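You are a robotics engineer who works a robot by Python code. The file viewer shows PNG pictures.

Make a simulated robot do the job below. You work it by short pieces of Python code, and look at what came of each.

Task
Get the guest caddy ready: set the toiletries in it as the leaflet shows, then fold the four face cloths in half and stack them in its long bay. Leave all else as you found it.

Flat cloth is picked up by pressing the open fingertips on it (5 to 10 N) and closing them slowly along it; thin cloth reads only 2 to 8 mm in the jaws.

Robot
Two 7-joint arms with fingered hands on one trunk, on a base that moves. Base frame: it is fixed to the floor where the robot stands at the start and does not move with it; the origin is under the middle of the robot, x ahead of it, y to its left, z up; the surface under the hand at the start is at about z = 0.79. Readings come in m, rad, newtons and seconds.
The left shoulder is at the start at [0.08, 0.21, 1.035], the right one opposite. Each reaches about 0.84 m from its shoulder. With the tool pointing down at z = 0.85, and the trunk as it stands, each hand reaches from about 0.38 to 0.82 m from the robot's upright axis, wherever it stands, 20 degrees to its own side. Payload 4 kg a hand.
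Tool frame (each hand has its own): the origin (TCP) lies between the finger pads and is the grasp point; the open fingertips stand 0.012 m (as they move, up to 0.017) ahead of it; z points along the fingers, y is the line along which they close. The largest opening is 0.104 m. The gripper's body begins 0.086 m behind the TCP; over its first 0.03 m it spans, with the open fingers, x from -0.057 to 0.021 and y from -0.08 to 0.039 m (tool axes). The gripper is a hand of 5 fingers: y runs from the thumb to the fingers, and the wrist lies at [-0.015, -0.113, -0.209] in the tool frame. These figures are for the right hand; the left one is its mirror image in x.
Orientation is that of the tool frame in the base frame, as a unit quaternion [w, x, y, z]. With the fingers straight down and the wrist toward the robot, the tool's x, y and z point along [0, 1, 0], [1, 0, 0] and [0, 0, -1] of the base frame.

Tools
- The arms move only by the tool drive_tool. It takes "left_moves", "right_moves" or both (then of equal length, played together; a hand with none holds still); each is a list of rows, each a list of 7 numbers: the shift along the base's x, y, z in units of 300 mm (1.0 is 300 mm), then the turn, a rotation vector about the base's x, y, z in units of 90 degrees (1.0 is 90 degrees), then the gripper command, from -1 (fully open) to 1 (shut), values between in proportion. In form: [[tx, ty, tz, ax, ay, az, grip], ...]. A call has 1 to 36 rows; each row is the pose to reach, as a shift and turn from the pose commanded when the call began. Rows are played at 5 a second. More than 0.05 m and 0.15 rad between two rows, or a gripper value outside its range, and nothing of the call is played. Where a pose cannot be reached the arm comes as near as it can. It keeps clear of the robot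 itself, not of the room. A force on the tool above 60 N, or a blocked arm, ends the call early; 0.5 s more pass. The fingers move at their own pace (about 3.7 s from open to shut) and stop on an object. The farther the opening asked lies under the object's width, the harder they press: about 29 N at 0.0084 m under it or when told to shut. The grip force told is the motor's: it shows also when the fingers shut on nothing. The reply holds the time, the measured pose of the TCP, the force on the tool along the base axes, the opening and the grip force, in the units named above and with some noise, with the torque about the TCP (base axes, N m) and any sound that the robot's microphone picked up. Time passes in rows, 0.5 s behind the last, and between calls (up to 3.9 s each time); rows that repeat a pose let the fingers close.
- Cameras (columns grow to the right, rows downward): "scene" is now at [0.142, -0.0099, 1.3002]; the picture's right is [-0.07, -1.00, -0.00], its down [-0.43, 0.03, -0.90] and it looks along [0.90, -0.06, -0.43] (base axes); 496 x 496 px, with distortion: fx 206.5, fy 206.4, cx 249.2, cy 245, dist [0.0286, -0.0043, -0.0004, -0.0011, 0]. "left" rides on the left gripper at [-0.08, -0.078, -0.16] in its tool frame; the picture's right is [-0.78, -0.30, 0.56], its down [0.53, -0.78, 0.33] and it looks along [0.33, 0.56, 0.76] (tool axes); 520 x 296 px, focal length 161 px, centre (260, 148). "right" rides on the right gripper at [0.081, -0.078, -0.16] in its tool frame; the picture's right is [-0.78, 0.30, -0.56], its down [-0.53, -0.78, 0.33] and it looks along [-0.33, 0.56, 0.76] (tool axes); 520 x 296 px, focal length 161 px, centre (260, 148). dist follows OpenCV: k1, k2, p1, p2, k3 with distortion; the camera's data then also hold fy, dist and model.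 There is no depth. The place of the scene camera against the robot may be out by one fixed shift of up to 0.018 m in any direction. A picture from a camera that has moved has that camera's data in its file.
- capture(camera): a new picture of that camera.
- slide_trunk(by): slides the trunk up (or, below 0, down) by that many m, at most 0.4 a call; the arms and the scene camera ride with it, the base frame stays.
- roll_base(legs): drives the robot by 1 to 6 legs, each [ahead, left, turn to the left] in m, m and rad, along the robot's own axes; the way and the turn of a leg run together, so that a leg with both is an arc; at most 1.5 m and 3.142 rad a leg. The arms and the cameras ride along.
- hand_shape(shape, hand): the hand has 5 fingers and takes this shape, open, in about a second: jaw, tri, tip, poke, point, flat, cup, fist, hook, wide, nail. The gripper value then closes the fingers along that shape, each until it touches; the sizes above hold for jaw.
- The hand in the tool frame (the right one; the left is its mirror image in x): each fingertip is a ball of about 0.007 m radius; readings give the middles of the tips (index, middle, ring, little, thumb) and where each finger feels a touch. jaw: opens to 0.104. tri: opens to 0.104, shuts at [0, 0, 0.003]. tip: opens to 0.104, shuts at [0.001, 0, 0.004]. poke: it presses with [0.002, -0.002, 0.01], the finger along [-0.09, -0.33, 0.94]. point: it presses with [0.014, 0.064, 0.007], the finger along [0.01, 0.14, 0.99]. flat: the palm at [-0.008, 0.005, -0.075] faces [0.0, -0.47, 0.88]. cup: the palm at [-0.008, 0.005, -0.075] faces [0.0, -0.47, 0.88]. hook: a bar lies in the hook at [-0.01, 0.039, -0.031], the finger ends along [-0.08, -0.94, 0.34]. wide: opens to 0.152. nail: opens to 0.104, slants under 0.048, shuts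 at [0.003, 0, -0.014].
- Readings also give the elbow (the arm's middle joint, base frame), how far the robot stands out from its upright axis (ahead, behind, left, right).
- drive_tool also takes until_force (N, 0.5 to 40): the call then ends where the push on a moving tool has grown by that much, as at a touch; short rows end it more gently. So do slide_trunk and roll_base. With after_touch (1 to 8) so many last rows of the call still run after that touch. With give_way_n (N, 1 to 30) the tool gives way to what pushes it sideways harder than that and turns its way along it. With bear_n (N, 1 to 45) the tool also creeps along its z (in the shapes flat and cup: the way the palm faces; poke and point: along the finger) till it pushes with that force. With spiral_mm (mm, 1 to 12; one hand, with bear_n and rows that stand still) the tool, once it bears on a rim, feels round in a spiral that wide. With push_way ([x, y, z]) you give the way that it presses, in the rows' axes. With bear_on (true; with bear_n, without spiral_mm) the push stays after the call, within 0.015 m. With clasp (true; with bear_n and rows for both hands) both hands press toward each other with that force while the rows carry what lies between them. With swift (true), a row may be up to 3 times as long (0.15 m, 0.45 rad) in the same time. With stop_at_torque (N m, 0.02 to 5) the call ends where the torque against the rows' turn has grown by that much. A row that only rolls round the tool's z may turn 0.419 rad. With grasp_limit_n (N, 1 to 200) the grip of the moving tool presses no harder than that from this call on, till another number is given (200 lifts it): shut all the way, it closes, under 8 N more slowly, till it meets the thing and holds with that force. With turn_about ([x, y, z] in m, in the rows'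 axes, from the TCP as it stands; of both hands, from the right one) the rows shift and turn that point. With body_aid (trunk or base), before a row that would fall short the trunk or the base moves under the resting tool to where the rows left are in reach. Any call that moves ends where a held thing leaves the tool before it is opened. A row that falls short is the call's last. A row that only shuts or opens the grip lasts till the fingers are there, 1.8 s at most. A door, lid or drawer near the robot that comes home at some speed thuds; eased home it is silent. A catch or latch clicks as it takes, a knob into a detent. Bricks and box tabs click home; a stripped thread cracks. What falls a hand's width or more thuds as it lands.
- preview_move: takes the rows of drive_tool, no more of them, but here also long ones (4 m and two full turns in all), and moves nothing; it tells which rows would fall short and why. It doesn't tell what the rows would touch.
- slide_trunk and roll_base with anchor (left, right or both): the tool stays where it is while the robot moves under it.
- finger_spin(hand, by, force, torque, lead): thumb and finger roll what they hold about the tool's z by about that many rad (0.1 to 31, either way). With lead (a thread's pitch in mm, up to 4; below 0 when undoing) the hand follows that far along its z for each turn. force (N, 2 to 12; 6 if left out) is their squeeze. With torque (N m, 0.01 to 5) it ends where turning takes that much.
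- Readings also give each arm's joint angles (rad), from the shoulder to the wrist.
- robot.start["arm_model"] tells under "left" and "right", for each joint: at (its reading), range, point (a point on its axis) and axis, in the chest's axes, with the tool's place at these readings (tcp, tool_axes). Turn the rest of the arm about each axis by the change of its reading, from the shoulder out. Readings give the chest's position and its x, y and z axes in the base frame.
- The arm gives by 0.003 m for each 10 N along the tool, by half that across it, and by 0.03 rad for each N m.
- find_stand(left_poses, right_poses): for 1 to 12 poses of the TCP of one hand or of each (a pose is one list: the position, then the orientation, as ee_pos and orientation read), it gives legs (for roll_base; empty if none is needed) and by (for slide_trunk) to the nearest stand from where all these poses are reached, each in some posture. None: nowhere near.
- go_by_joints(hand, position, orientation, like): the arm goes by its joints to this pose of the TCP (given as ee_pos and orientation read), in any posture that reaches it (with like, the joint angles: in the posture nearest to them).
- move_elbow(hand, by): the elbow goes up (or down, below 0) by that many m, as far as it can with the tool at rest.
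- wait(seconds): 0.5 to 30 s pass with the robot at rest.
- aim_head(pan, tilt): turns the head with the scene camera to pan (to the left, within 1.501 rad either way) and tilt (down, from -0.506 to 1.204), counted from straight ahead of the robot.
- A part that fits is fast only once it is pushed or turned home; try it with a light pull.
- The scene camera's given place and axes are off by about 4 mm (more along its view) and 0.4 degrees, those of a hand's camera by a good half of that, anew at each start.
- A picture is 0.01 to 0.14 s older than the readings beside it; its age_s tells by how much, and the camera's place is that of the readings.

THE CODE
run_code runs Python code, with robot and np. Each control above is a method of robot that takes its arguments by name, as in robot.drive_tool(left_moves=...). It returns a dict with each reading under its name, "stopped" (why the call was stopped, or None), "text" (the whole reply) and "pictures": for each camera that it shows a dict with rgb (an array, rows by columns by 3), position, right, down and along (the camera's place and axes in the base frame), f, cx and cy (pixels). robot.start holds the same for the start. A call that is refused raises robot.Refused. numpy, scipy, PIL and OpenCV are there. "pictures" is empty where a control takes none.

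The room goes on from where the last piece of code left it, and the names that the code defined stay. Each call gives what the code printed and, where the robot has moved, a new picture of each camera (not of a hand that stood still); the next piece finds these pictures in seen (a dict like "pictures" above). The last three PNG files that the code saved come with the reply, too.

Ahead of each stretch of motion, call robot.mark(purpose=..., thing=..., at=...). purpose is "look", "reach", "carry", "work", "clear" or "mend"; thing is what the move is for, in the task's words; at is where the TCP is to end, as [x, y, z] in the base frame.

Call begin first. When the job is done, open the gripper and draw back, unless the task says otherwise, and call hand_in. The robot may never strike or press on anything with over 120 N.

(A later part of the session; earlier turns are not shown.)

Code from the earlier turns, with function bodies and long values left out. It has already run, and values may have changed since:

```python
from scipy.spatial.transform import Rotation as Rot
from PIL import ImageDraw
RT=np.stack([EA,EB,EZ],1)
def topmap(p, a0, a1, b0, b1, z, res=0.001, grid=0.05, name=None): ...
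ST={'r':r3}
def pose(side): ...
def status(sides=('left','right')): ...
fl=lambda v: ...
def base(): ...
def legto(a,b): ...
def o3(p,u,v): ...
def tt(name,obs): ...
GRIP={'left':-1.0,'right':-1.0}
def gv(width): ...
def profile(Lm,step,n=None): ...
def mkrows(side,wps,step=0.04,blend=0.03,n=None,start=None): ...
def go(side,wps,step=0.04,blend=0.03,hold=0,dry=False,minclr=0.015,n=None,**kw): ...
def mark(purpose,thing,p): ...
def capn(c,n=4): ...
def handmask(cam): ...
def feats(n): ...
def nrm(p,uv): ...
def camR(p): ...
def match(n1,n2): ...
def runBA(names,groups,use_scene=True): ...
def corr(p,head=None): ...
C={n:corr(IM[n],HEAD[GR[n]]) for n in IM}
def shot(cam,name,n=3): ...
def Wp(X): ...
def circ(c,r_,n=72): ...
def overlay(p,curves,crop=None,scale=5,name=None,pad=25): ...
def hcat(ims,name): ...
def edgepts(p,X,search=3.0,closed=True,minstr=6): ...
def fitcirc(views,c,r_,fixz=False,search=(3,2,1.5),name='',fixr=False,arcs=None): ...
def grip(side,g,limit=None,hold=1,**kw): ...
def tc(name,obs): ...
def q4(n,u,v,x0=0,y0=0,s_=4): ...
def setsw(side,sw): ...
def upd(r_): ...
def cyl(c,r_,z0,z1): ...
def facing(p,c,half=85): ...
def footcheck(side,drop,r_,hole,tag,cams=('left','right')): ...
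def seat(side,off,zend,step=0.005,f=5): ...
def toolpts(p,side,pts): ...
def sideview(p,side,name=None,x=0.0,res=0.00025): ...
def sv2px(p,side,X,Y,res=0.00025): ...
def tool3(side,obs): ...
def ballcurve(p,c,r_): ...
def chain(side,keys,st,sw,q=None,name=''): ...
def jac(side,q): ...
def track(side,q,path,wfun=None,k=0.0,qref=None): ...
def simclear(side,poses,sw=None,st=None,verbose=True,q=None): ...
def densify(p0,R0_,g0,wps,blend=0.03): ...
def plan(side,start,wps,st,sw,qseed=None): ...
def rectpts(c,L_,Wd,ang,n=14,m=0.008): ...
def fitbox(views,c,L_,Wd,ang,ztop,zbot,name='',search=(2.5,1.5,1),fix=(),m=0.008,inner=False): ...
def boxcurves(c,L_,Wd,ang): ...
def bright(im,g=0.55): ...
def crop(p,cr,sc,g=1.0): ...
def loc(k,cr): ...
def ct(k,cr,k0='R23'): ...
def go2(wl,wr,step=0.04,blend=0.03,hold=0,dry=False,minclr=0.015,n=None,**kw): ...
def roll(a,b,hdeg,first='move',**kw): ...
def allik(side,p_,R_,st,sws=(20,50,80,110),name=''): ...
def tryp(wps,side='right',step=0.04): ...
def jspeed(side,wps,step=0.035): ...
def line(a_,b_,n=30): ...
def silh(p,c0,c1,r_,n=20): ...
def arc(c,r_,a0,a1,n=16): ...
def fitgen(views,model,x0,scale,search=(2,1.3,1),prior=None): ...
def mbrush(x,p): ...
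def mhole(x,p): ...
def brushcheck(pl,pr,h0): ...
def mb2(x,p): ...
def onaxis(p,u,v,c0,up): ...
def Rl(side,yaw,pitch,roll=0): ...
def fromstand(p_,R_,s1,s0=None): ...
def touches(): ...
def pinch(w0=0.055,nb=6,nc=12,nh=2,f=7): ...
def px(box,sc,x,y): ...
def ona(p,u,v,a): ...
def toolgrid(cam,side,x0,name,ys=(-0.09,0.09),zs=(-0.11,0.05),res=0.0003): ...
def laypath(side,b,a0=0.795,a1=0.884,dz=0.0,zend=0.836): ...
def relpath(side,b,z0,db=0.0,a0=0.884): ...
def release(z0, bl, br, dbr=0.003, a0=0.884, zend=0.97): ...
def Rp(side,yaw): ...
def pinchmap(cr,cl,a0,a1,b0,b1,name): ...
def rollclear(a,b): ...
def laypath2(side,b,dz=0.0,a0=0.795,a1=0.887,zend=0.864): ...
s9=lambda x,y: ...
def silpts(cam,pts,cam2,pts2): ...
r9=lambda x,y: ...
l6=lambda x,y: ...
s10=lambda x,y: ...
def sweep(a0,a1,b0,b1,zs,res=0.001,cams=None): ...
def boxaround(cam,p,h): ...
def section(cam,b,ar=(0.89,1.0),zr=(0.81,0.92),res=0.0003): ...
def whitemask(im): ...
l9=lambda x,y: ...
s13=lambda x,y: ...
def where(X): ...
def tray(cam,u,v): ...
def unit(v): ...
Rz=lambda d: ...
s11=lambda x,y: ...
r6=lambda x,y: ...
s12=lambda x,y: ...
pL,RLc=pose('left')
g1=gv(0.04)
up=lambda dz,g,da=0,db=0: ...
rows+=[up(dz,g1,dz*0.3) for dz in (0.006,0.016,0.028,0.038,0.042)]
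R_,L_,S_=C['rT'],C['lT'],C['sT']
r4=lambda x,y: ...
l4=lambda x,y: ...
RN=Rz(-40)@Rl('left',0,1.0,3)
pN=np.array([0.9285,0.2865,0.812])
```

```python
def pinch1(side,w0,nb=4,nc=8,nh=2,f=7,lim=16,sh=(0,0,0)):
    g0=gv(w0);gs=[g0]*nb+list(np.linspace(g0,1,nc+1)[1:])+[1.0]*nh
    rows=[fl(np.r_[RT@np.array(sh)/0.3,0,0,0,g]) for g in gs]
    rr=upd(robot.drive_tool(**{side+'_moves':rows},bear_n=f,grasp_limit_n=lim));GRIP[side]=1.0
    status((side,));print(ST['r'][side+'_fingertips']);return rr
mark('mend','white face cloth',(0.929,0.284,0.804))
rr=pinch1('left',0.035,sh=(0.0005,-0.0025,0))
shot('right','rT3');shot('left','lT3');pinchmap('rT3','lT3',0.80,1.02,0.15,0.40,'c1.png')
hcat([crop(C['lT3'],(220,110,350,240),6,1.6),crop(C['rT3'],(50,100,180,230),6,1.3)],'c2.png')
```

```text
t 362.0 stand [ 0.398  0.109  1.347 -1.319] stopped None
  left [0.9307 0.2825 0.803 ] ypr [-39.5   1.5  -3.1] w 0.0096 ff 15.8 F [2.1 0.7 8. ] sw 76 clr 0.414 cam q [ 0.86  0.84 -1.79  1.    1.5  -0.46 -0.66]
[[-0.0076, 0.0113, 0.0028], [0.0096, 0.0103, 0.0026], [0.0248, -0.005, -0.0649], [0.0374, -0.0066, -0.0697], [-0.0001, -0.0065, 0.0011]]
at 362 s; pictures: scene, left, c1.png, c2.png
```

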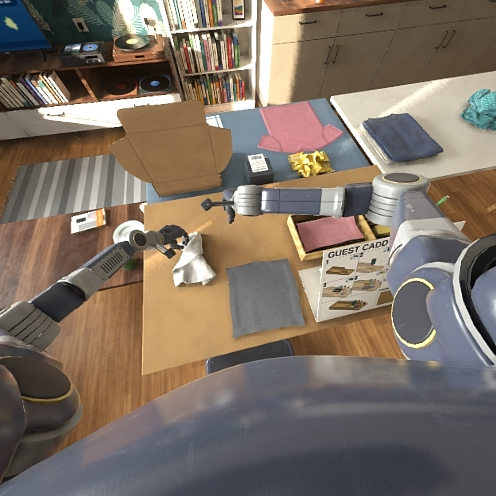

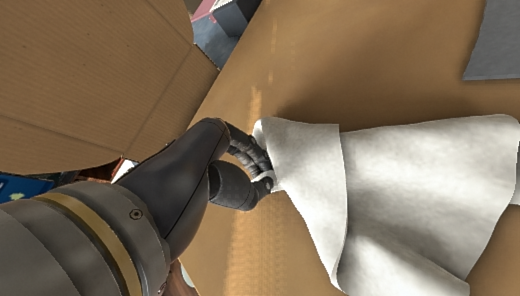

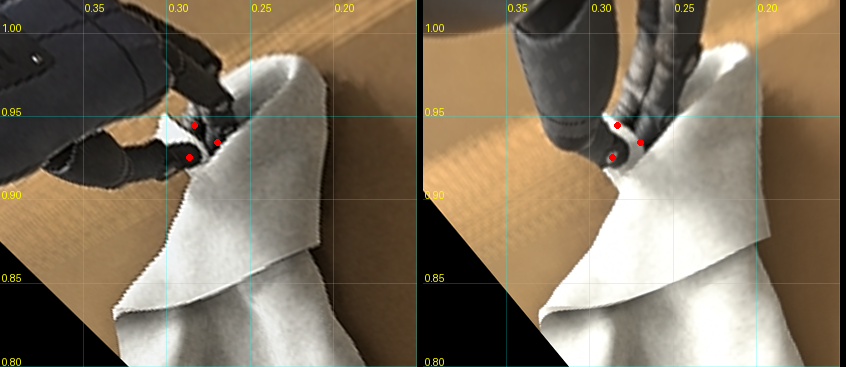

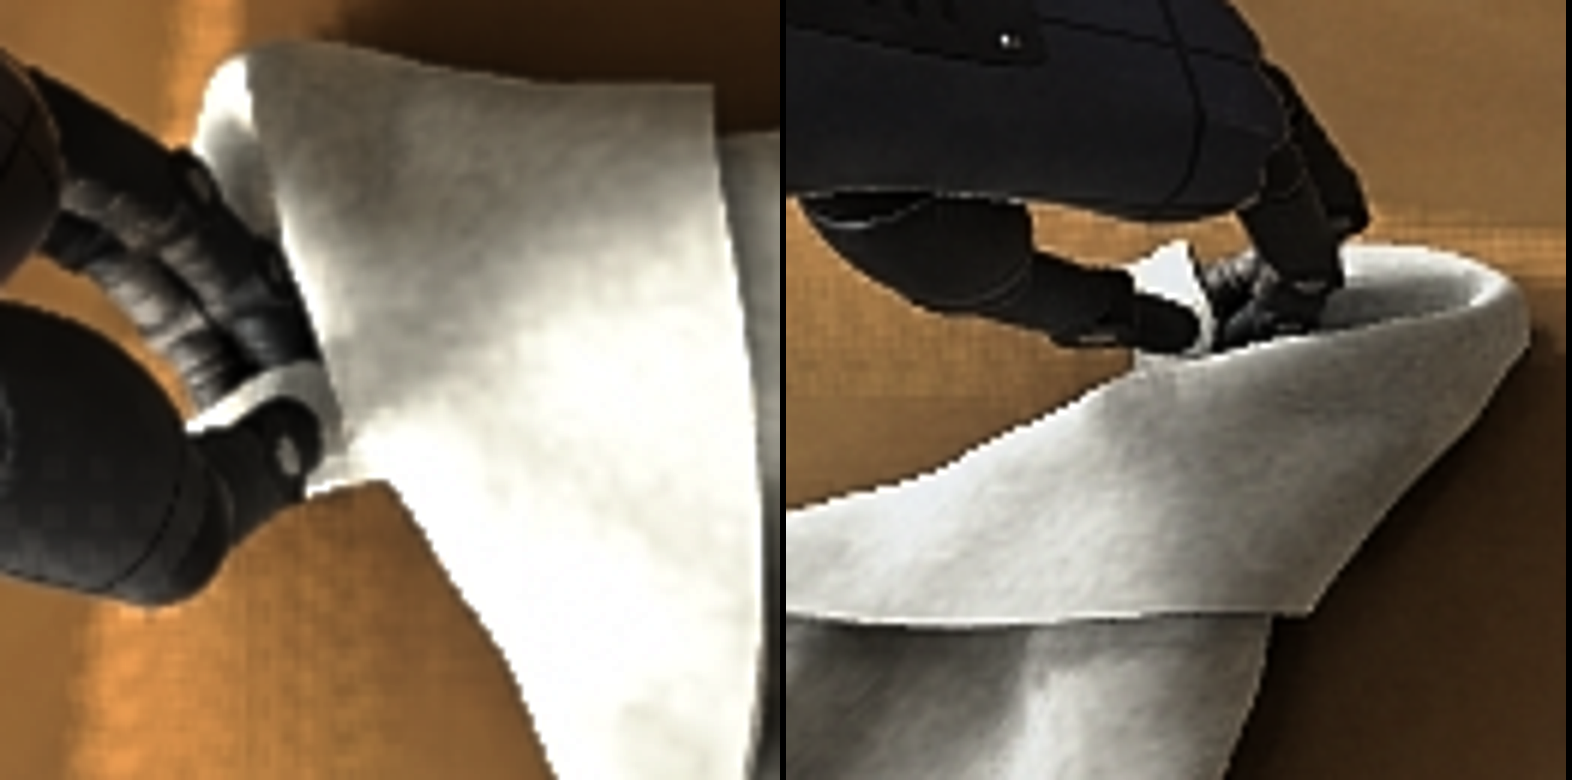

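```python
pL,RLc=pose('left')
RLa=Rot.from_euler('x',-26,degrees=True).as_matrix()@RLc
RF=Rz(6)@Rl('right',0,1.5,8);pF=np.array([0.905,0.219,0.845])
mark('mend','white face cloth',(0.905,0.219,0.813))
rr=go2([(pL+[0,0.003,0.007],RLa,None),(pL+[0,0.0031,0.007],RLa,None)],[((0.91,0.19,0.89),RF,gv(0.034)),(pF,RF,gv(0.034))],step=0.025,blend=0.03)
shot('right','rT4');shot('left','lT4')
def pinchmap2(cs,a0,a1,b0,b1,z,name,res=0.0004,g=1.4):
    ims=[]
    for c in cs:
        im=bright(topmap(C[c],a0,a1,b0,b1,z,res=res,grid=0.02),g);d=ImageDraw.Draw(im)
        for s in ('left','right'):
            p,R=pose(s)
            for t in np.array(ST['r'][s+'_fingertips'])[[0,1,4]]:
                X=p+R@t;x=(b1-X[1])/res;y=(a1-X[0])/res;d.ellipse([x-3,y-3,x+3,y+3],fill=(255,0,0))
        ims.append(im)
    hcat(ims,name)
pinchmap2(['rT4','lT4'],0.82,1.01,0.15,0.35,0.825,'c1.png')
```

```text
sim left sw end 57 min clr 0.418 cam (row 0/9), end clr 0.489, err 0.000 q end [ 0.79  0.67 -1.3   0.58  2.12 -0.9  -1.47]
  sim right sw end 77 min clr 0.043 elbow (row 8/9), end clr 0.043, err 0.000 q end [-0.11  0.92 -1.72  0.97  0.31 -0.83  1.61]
t 364.4 stand [ 0.398  0.11   1.347 -1.319] stopped None
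  left [0.9291 0.2872 0.8064] ypr [-36.6  17.4 -23.4] w 0.0075 ff 16.2 F [ 1.7 -1.1  0.5] sw 56 clr 0.491 cam q [ 0.8   0.66 -1.29  0.59  2.09 -0.9  -1.47]
  right [0.9053 0.2198 0.8447] ypr [6.  1.5 8.1] w 0.0356 ff 0.0 F [ 0.6  0.9 -1. ] sw 78 clr 0.044 elbow q [-0.11  0.93 -1.72  0.98  0.31 -0.83  1.61]
at 364 s; pictures: scene, right, left, c1.png
```

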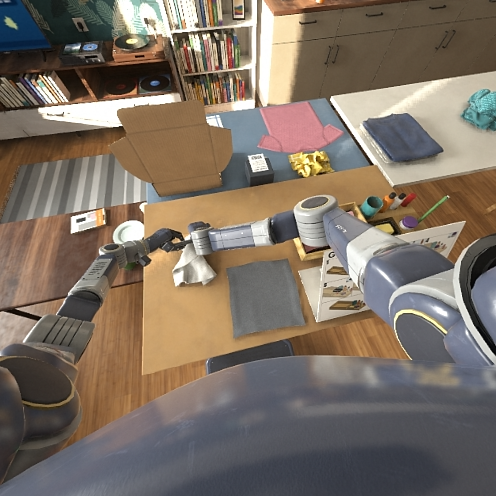

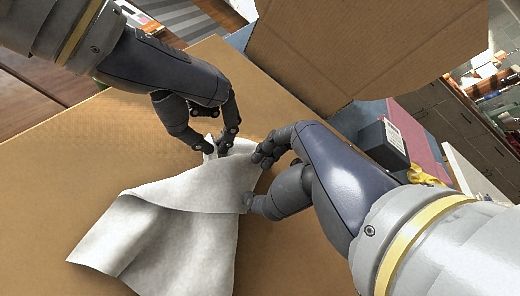

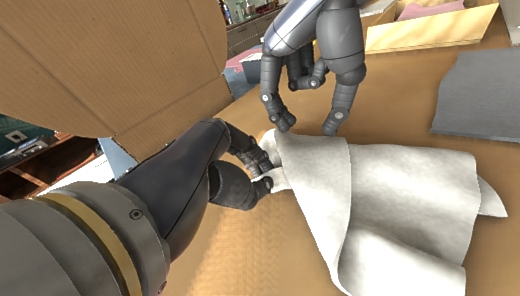

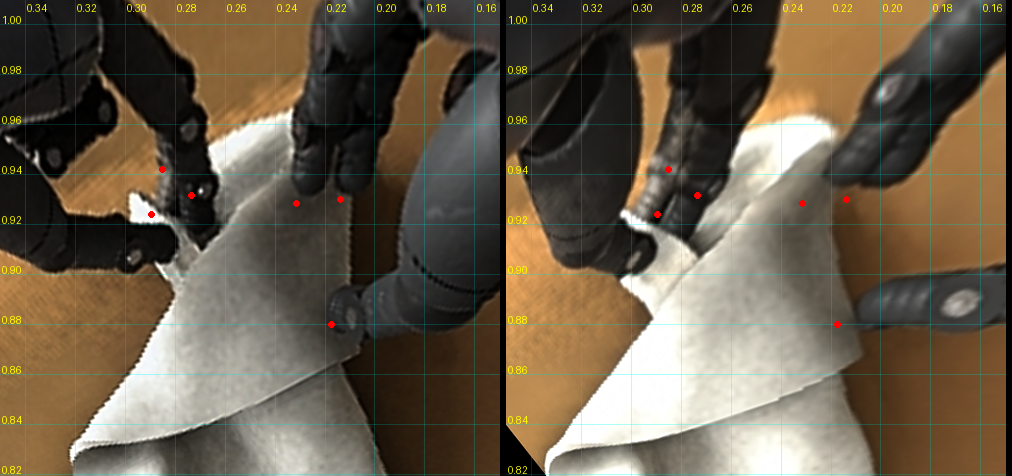

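```python
setsw('right',112)
Rf=lambda y:Rz(y)@Rl('right',0,1.5,6)
w=[((0.905,0.225,0.832),Rf(6),None),((0.905,0.225,0.813),Rf(6),None),((0.905,0.20,0.810),Rf(10),None),((0.908,0.175,0.8055),Rf(18),None),((0.915,0.145,0.8045),Rf(30),None)]
mark('mend','white face cloth',(0.915,0.145,0.8045))
rr=go('right',w,step=0.009,blend=0.004)
shot('right','rT5');shot('left','lT5');shot('scene','sT5')
pinchmap2(['rT5','lT5'],0.74,1.03,0.06,0.36,0.80,'c1.png',res=0.0005)
crop(C['lT5'],(230,60,520,296),4,1.5).save('c2.png');crop(C['rT5'],(40,80,320,296),4,1.2).save('c3.png')
```

```text
t 365.6 stand [ 0.398  0.111  1.347 -1.324] stopped None
  right [0.9049 0.2202 0.8449] ypr [6.  1.5 8.1] w 0.0356 ff 0.1 F [-1.1 -0.9 -1. ] sw 111 clr 0.133 elbow q [-0.22  1.18 -2.18  0.98  0.57 -0.72  1.97]
  sim right sw end 123 min clr 0.111 fore (row 20/21), end clr 0.111, err 0.000 q end [ 0.    1.16 -2.38  0.94  0.31 -0.24  1.84]
t 370.1 stand [ 0.398  0.11   1.347 -1.319] stopped None
  right [0.915  0.1449 0.8045] ypr [30.   1.5  6.3] w 0.0333 ff 0.0 F [-0.4 -0.2 -1.3] sw 113 clr 0.097 fore q [ 0.06  1.11 -2.25  0.94  0.43 -0.27  1.56]
at 370 s; pictures: scene, right, c1.png, c2.png, c3.png
```

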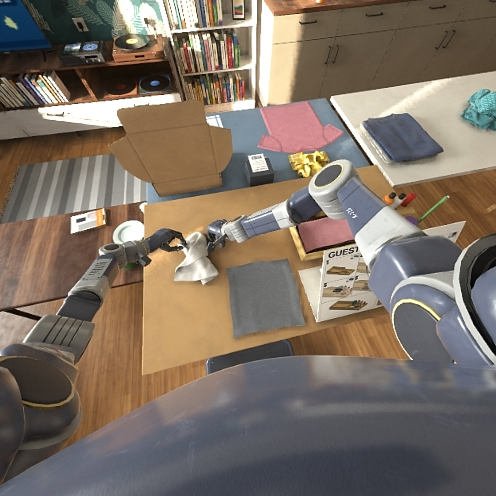

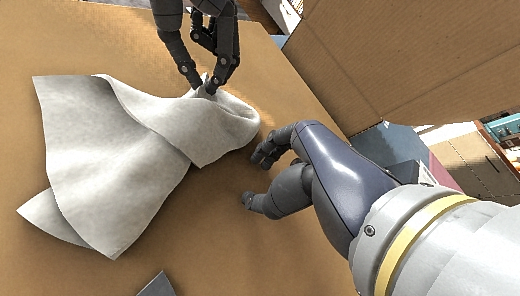

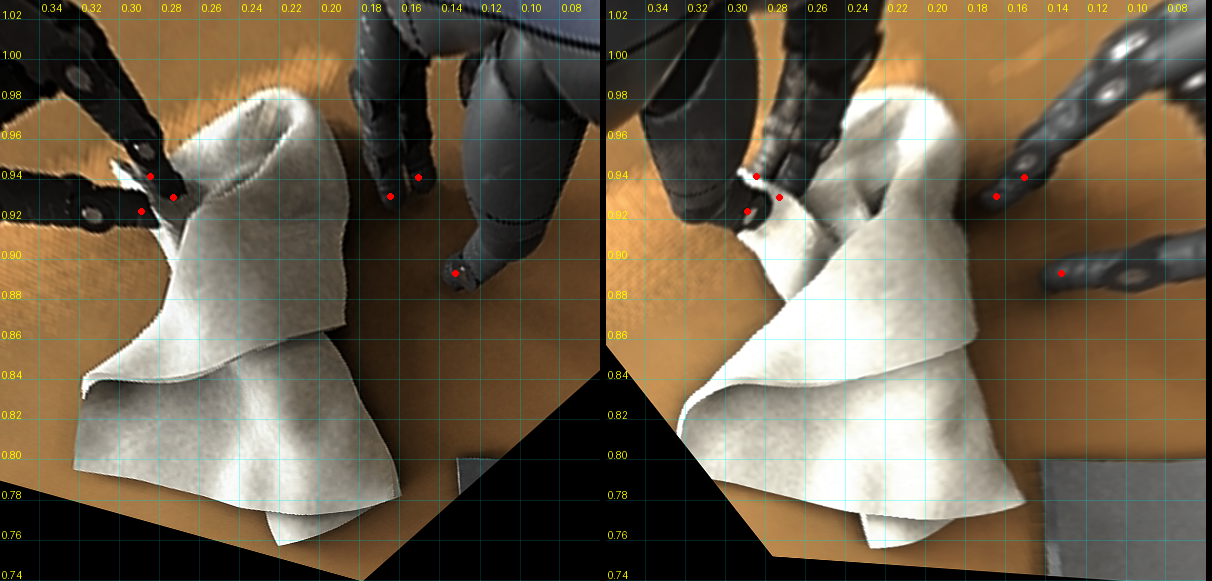

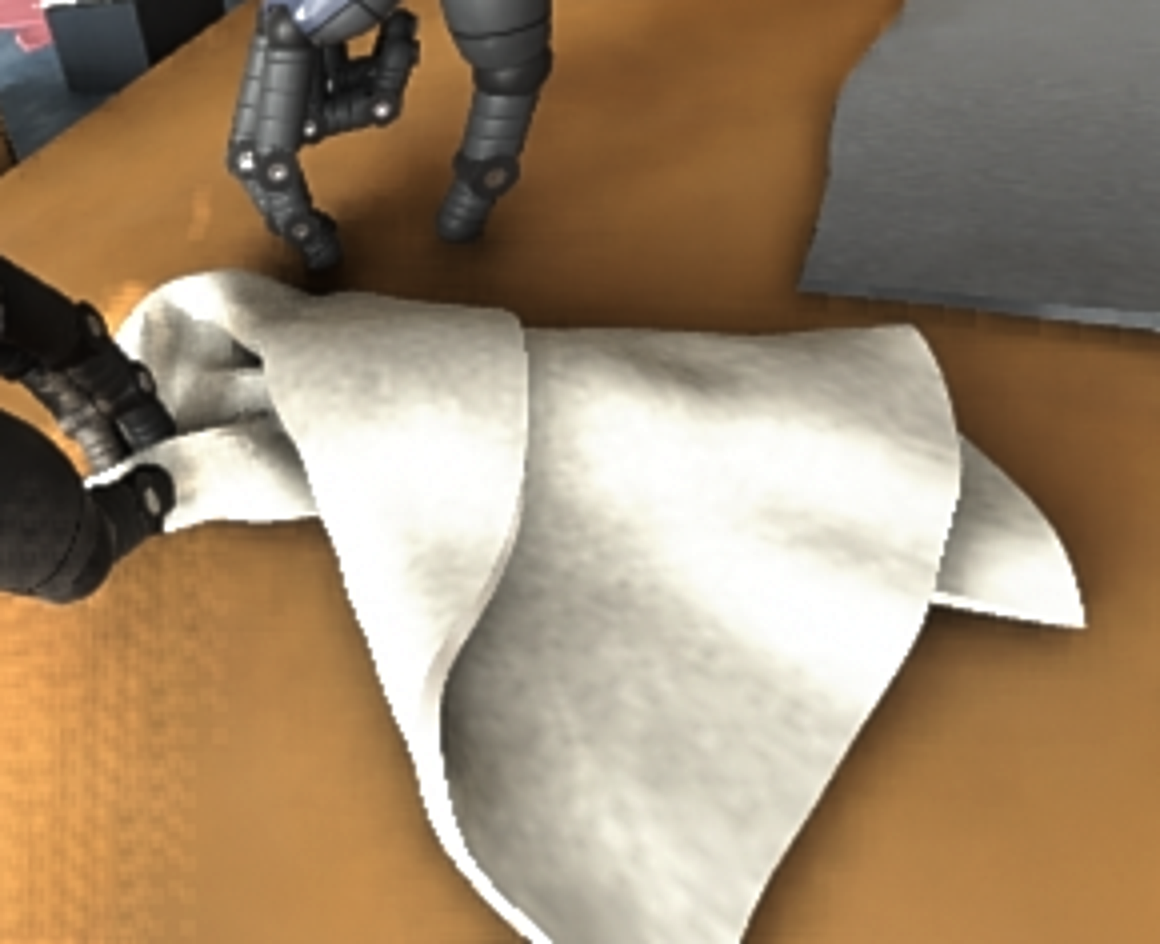

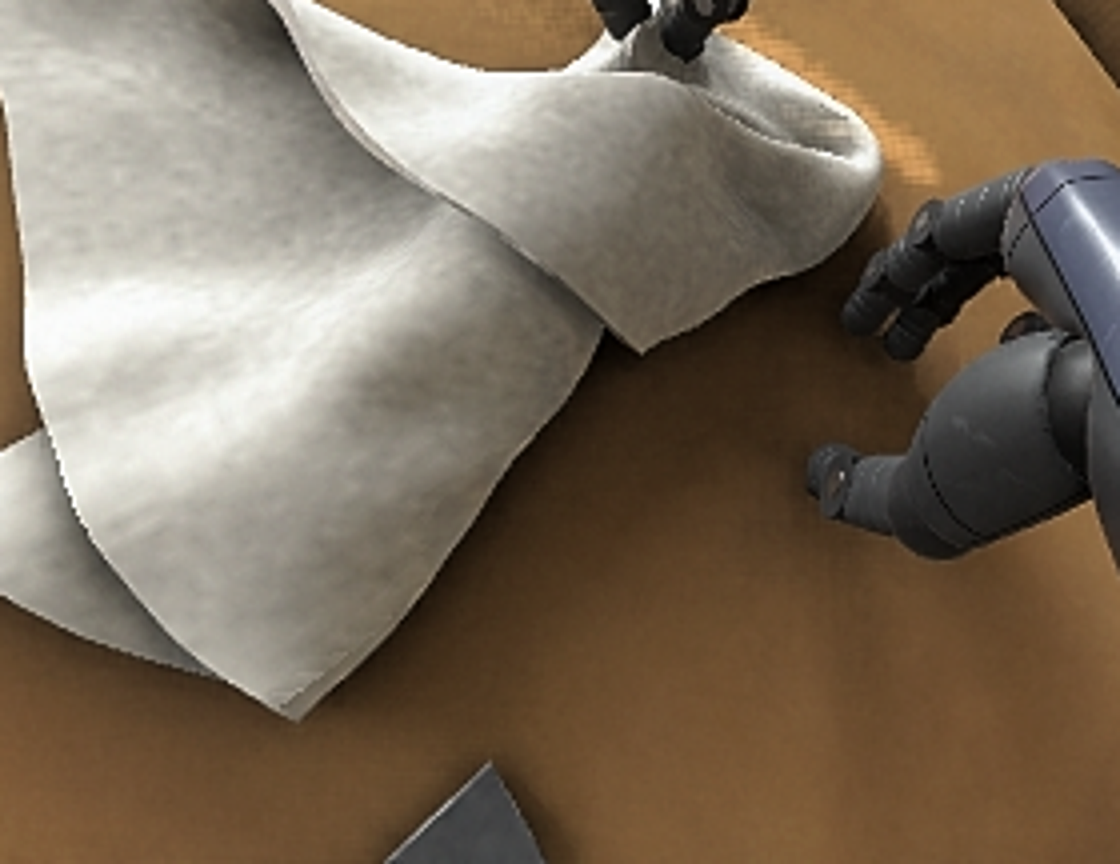

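```python
Rg=Rz(2)@Rl('right',0,1.0,2);pF=np.array([0.902,0.198,0.838])
mark('mend','white face cloth',(0.902,0.198,0.804))
rr=go('right',[((0.91,0.158,0.835),Rf(22),None),(pF,Rg,gv(0.034))],step=0.016,blend=0.015)
shot('right','rT6');shot('left','lT6');shot('scene','sT6')
crop(C['rT6'],(170,120,310,260),7,1.1).save('c1.png');crop(C['lT6'],(250,80,400,200),7,1.4).save('c2.png');crop(C['rT5'],(160,100,300,220),7,1.1).save('c3.png')
```

```text
sim right sw end 99 min clr 0.097 elbow (row 8/12), end clr 0.098, err 0.000 q end [-0.2   1.08 -2.01  0.96  0.53 -0.89  1.81]
t 373.1 stand [ 0.398  0.11   1.347 -1.319] stopped None
  right [0.9022 0.1979 0.838 ] ypr [2.3 0.9 1.7] w 0.0333 ff 0.2 F [ 0.3 -1.7 -0.5] sw 100 clr 0.104 elbow q [-0.21  1.1  -2.03  0.96  0.55 -0.9   1.81]
at 373 s; pictures: scene, right, c1.png, c2.png, c3.png
```

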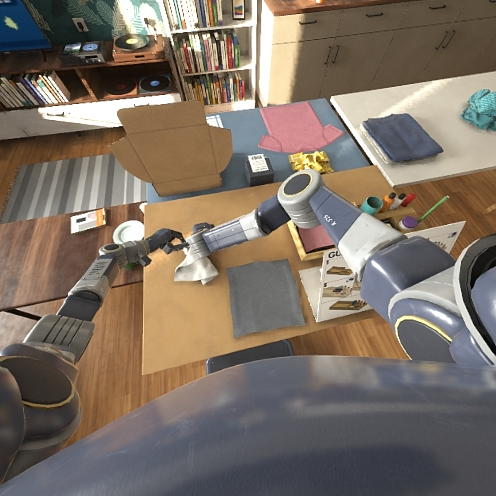

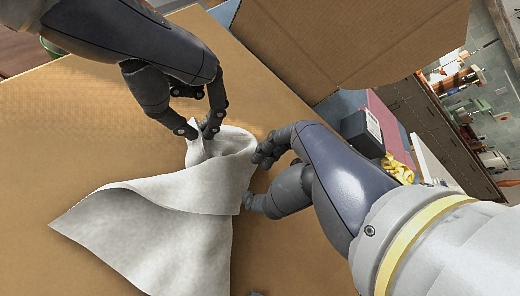

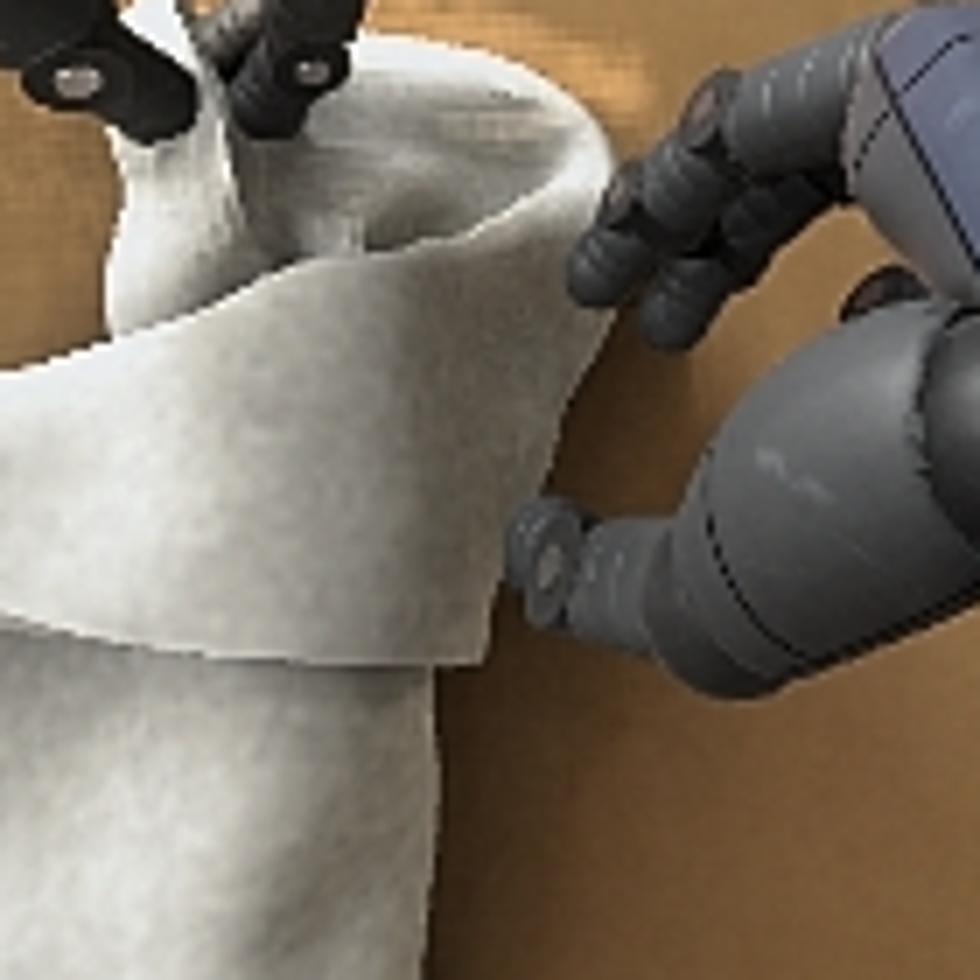

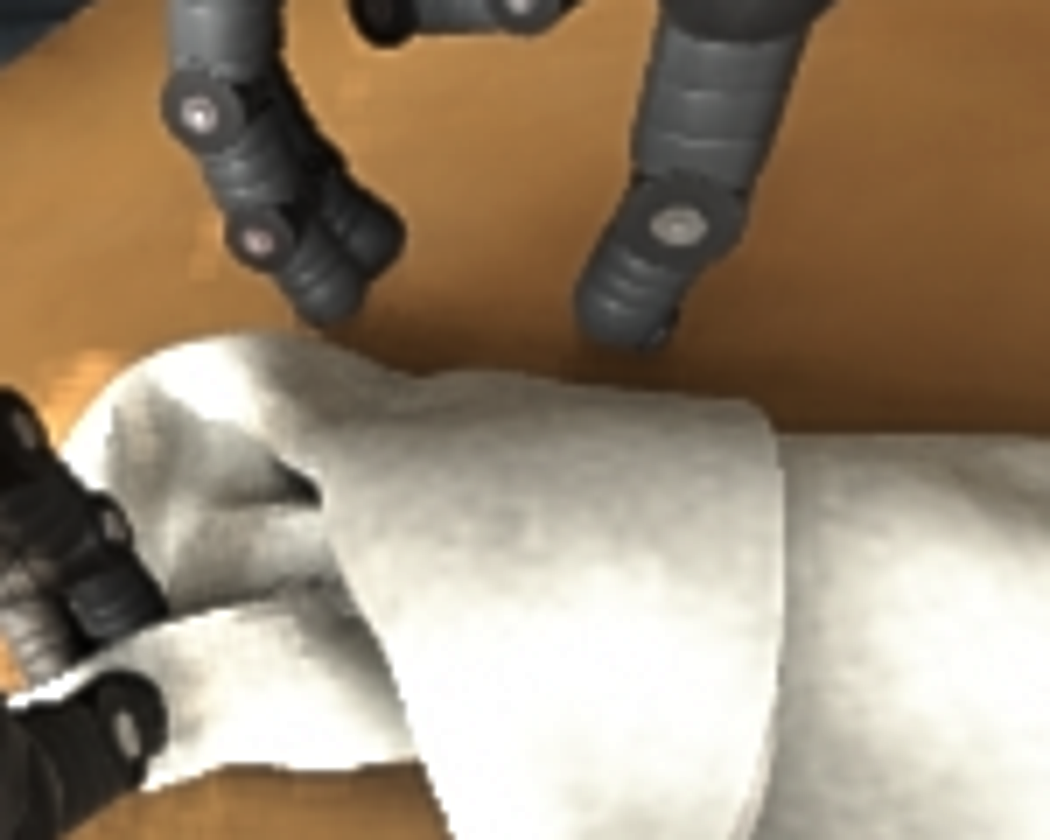

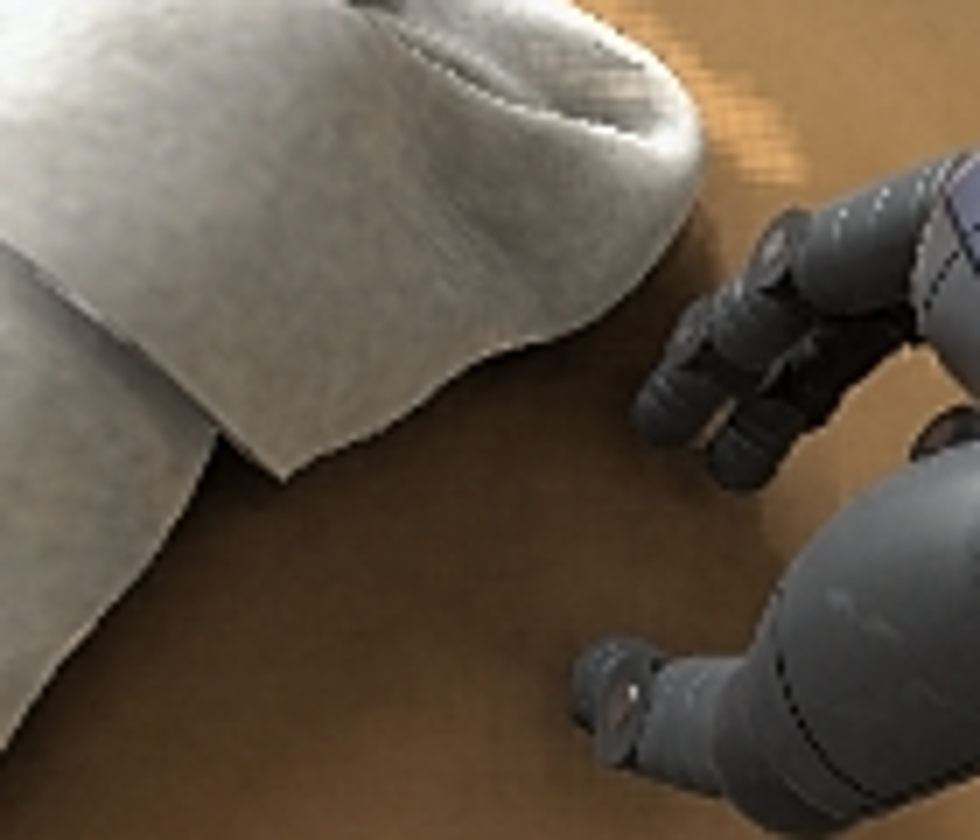

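```python
A_,B_=C['rT6'],C['rT5']
a7=lambda x,y:px((170,120),7,x,y);b7=lambda x,y:px((160,100),7,x,y);l7=lambda x,y:px((250,80),7,x,y)
FL=tc('FL',[(A_,*a7(484,664)),(B_,*b7(285,483))])
print('left edge');silpts(B_,[b7(*q) for q in [(330,455),(380,435),(430,398),(480,360),(560,335),(620,292),(670,238)]],A_,[a7(*q) for q in [(484,664),(495,600),(520,545),(548,480),(565,410),(600,345),(620,290),(622,220),(612,165)]])
print('far edge');silpts(B_,[b7(*q) for q in [(250,455),(218,422),(170,378),(120,335),(60,288),(5,243)]],A_,[a7(*q) for q in [(484,664),(430,664),(370,665),(300,662),(200,654),(100,637),(0,612)]])
print('far edge l');silpts(C['lT6'],[l7(*q) for q in [(770,425),(783,480),(783,560),(778,650),(770,760)]],B_,[b7(*q) for q in [(285,483),(250,455),(218,422),(170,378),(120,335),(60,288),(5,243),(-80,180),(-200,100)]])
print('flute');silpts(B_,[b7(*q) for q in [(215,440),(185,510),(150,570),(90,635)]],A_,[a7(*q) for q in [(434,670),(440,760),(440,820),(430,900),(422,975),(415,1100)]])
```

```text
FL             [0.865  0.186  0.8057] [1.2 1.2]
left edge
[0.8757 0.1871 0.8012] 0.1
[0.8846 0.1862 0.8001] 0.1
[0.8941 0.1871 0.8028] 0.0
[0.9049 0.1884 0.8042] 0.1
[0.9249 0.1865 0.7981] 0.3
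[0.9384 0.1874 0.8023] 0.2
[0.9551 0.1918 0.8037] 0.1
far edge
[0.8617 0.1902 0.814 ] 0.0
[0.8593 0.1952 0.8184] 0.0
[0.856  0.2023 0.8224] 0.1
[0.8528 0.2089 0.8259] 0.0
[0.8494 0.2167 0.828 ] 0.0
[0.8466 0.2237 0.8298] 0.0
far edge l
[0.8518 0.2107 0.8272] 0.0
[0.8465 0.2241 0.8297] 0.0
[0.8425 0.2368 0.8281] 0.1
[0.8395 0.2479 0.8239] 0.1
[0.8378 0.258  0.8155] 2.5
flute
[0.8594 0.1955 0.8089] 2.0
[0.8535 0.1898 0.8032] 0.1
[0.8457 0.1849 0.8025] 0.1
[0.8355 0.1811 0.8038] 0.0
at 373 s; pictures: none, as the robot has not moved
```

```python
mark('mend','white face cloth',(0.902,0.175,0.804))
rr=go('right',[((0.902,0.2,0.828),Rg,None),((0.902,0.2,0.807),Rg,None)],step=0.008,blend=0.003)
g=GRIP['right']
rows=[fl(np.r_[RT@np.array([0,db,0])/0.3,0,0,0,g]) for db in (0,0,0,-0.003,-0.008,-0.014,-0.02,-0.024,-0.026,-0.026)]
rr=upd(robot.drive_tool(right_moves=rows,bear_n=5,bear_on=True));status(('right',))
shot('right','rT7');shot('left','lT7')
crop(C['rT7'],(170,110,310,250),7,1.1).save('c1.png');crop(C['lT7'],(250,80,400,200),7,1.4).save('c2.png')
```

```text
sim right sw end 100 min clr 0.090 elbow (row 5/6), end clr 0.090, err 0.000 q end [-0.26  1.02 -2.03  0.82  0.52 -0.82  1.83]
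t 374.8 stand [ 0.397  0.11   1.348 -1.324] stopped None
  right [0.902  0.2003 0.8097] ypr [1.7 1.  2.3] w 0.0359 ff 2.6 F [-1.1 -2.1  5.4] sw 99 clr 0.089 elbow q [-0.26  1.03 -2.01  0.83  0.51 -0.83  1.83]
t 377.0 stand [ 0.398  0.111  1.348 -1.319] stopped None
  right [0.9023 0.175  0.8032] ypr [1.7 1.1 2.2] w 0.0304 ff 1.0 F [0.8 1.  2. ] sw 99 clr 0.077 elbow q [-0.17  1.01 -2.04  0.89  0.45 -0.82  1.85]
at 377 s; pictures: scene, right, c1.png, c2.png
```

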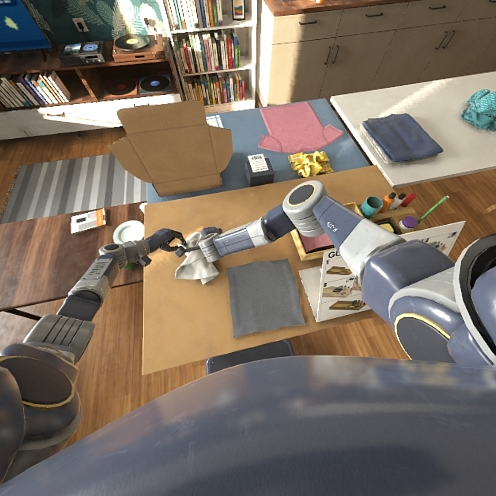

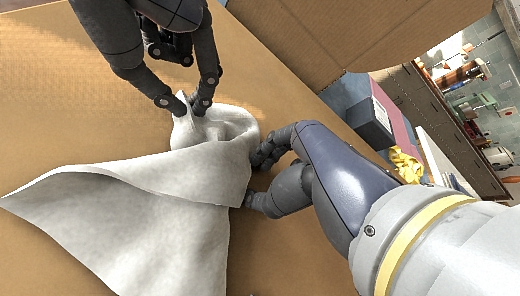

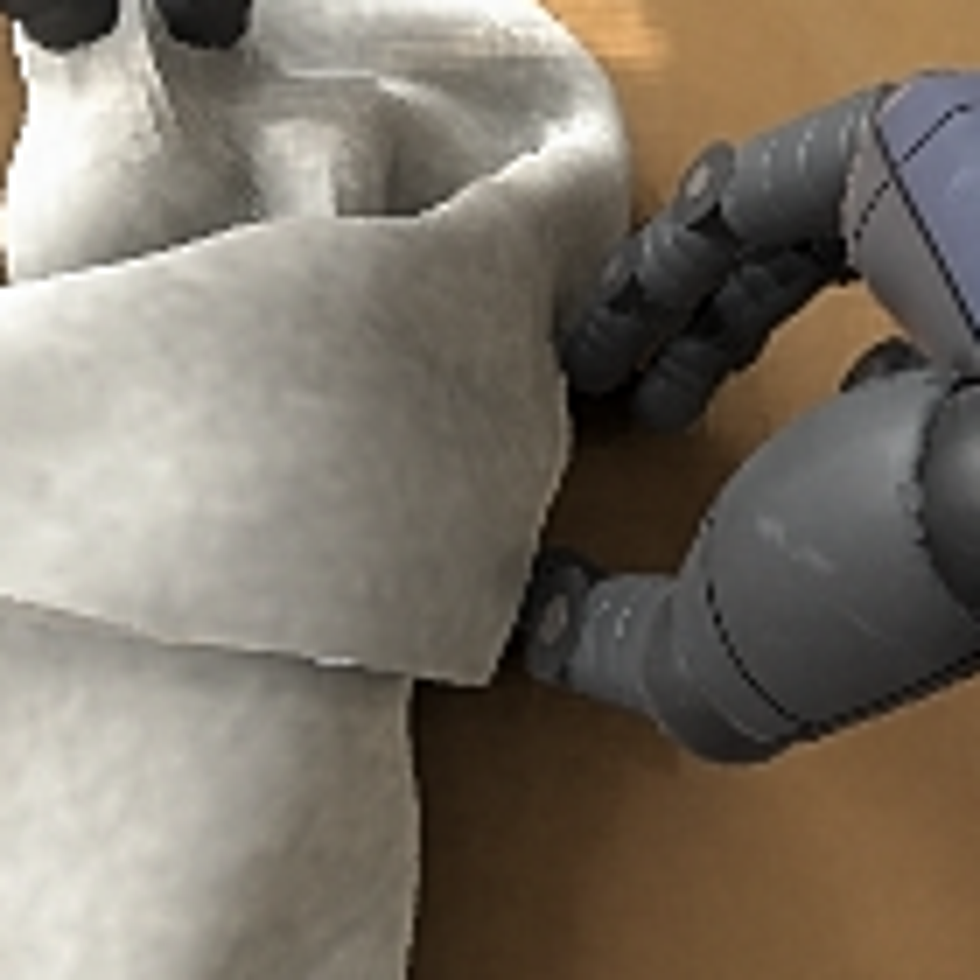

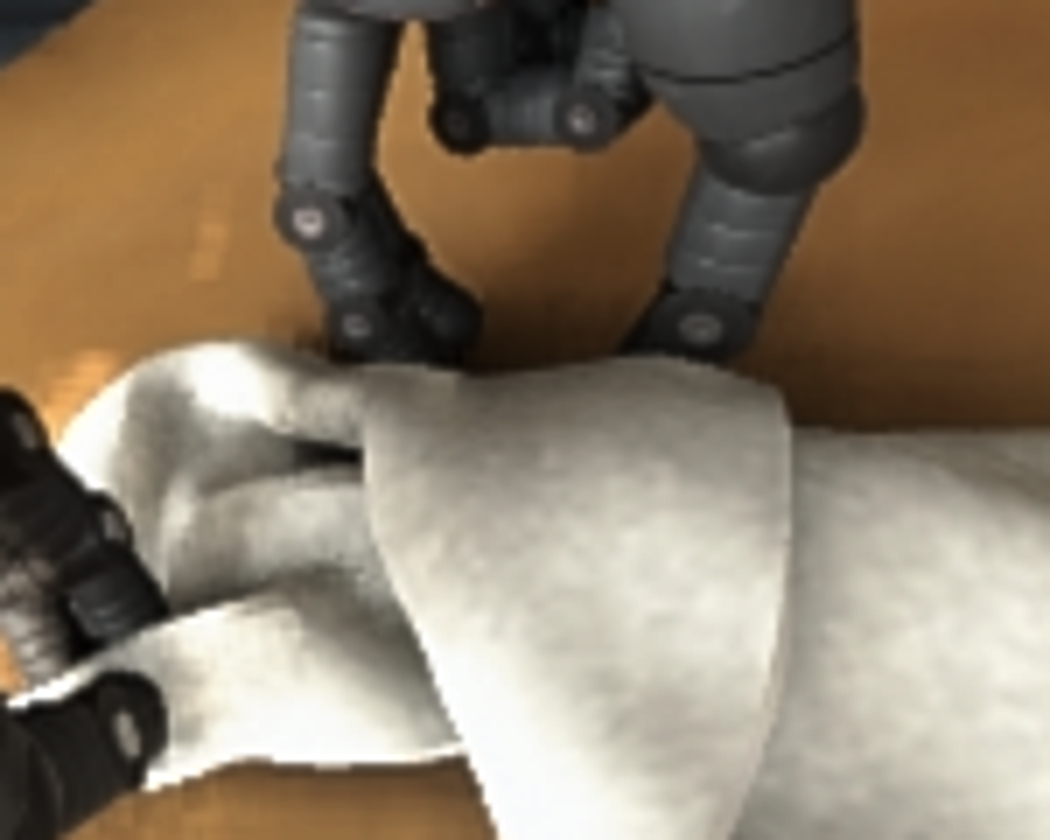

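```python
pL,RLc=pose('left');pR,RRc=pose('right')
RLh=Rz(-35)@Rl('left',0,-5,8)
wl=[(pL+[0,0,0.02],RLc,None),((0.91,0.285,0.93),Rz(-38)@Rl('left',0,0,12),None),((0.885,0.275,1.06),RLh,None),((0.88,0.275,1.17),RLh,None)]
wr=[(pR+[0,-0.02,0.015],RRc,None),((0.90,0.08,0.92),Rl('right',10,0,20),None),((0.885,0.03,0.99),Rl('right',10,-5,38),gv(0.045))]
mark('mend','white face cloth',(0.88,0.275,1.17))
rr=go2(wl,wr,step=0.022,blend=0.03,hold=2)
upd(robot.wait(seconds=1.5))
shot('right','rC',n=2);shot('left','lC',n=2);shot('scene','sC',n=2)
crop(C['rC'],(0,20,300,296),4,1.0).save('c1.png');crop(C['lC'],(220,110,360,250),7,1.3).save('c2.png');crop(C['sC'],(125,170,245,290),8,1.1).save('c3.png')
```

```text
sim left sw end 85 min clr 0.422 cam (row 9/19), end clr 0.463, err 0.000 q end [ 1.03  1.57 -1.44  1.76  1.64 -1.13  0.19]
  sim right sw end 124 min clr 0.076 elbow (row 0/19), end clr 0.088, err 0.000 q end [ 0.69  1.56 -2.34  1.58  0.7   0.04  1.82]
t 382.1 stand [ 0.399  0.109  1.347 -1.319] stopped None
  left [0.8796 0.2744 1.1688] ypr [-35.   -5.   -8.2] w 0.0055 ff 16.3 F [-0.6  0.3 -1. ] sw 86 clr 0.463 palm q [ 1.05  1.59 -1.45  1.77  1.65 -1.11  0.19]
  right [0.8848 0.0286 0.9885] ypr [10.2 -5.1 38.6] w 0.0442 ff 0.0 F [ 1.  -2.5 -1. ] sw 124 clr 0.089 wrist q [ 0.69  1.57 -2.33  1.59  0.71  0.03  1.82]
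at 384 s; pictures: scene, right, left, c1.png, c2.png, c3.png
```

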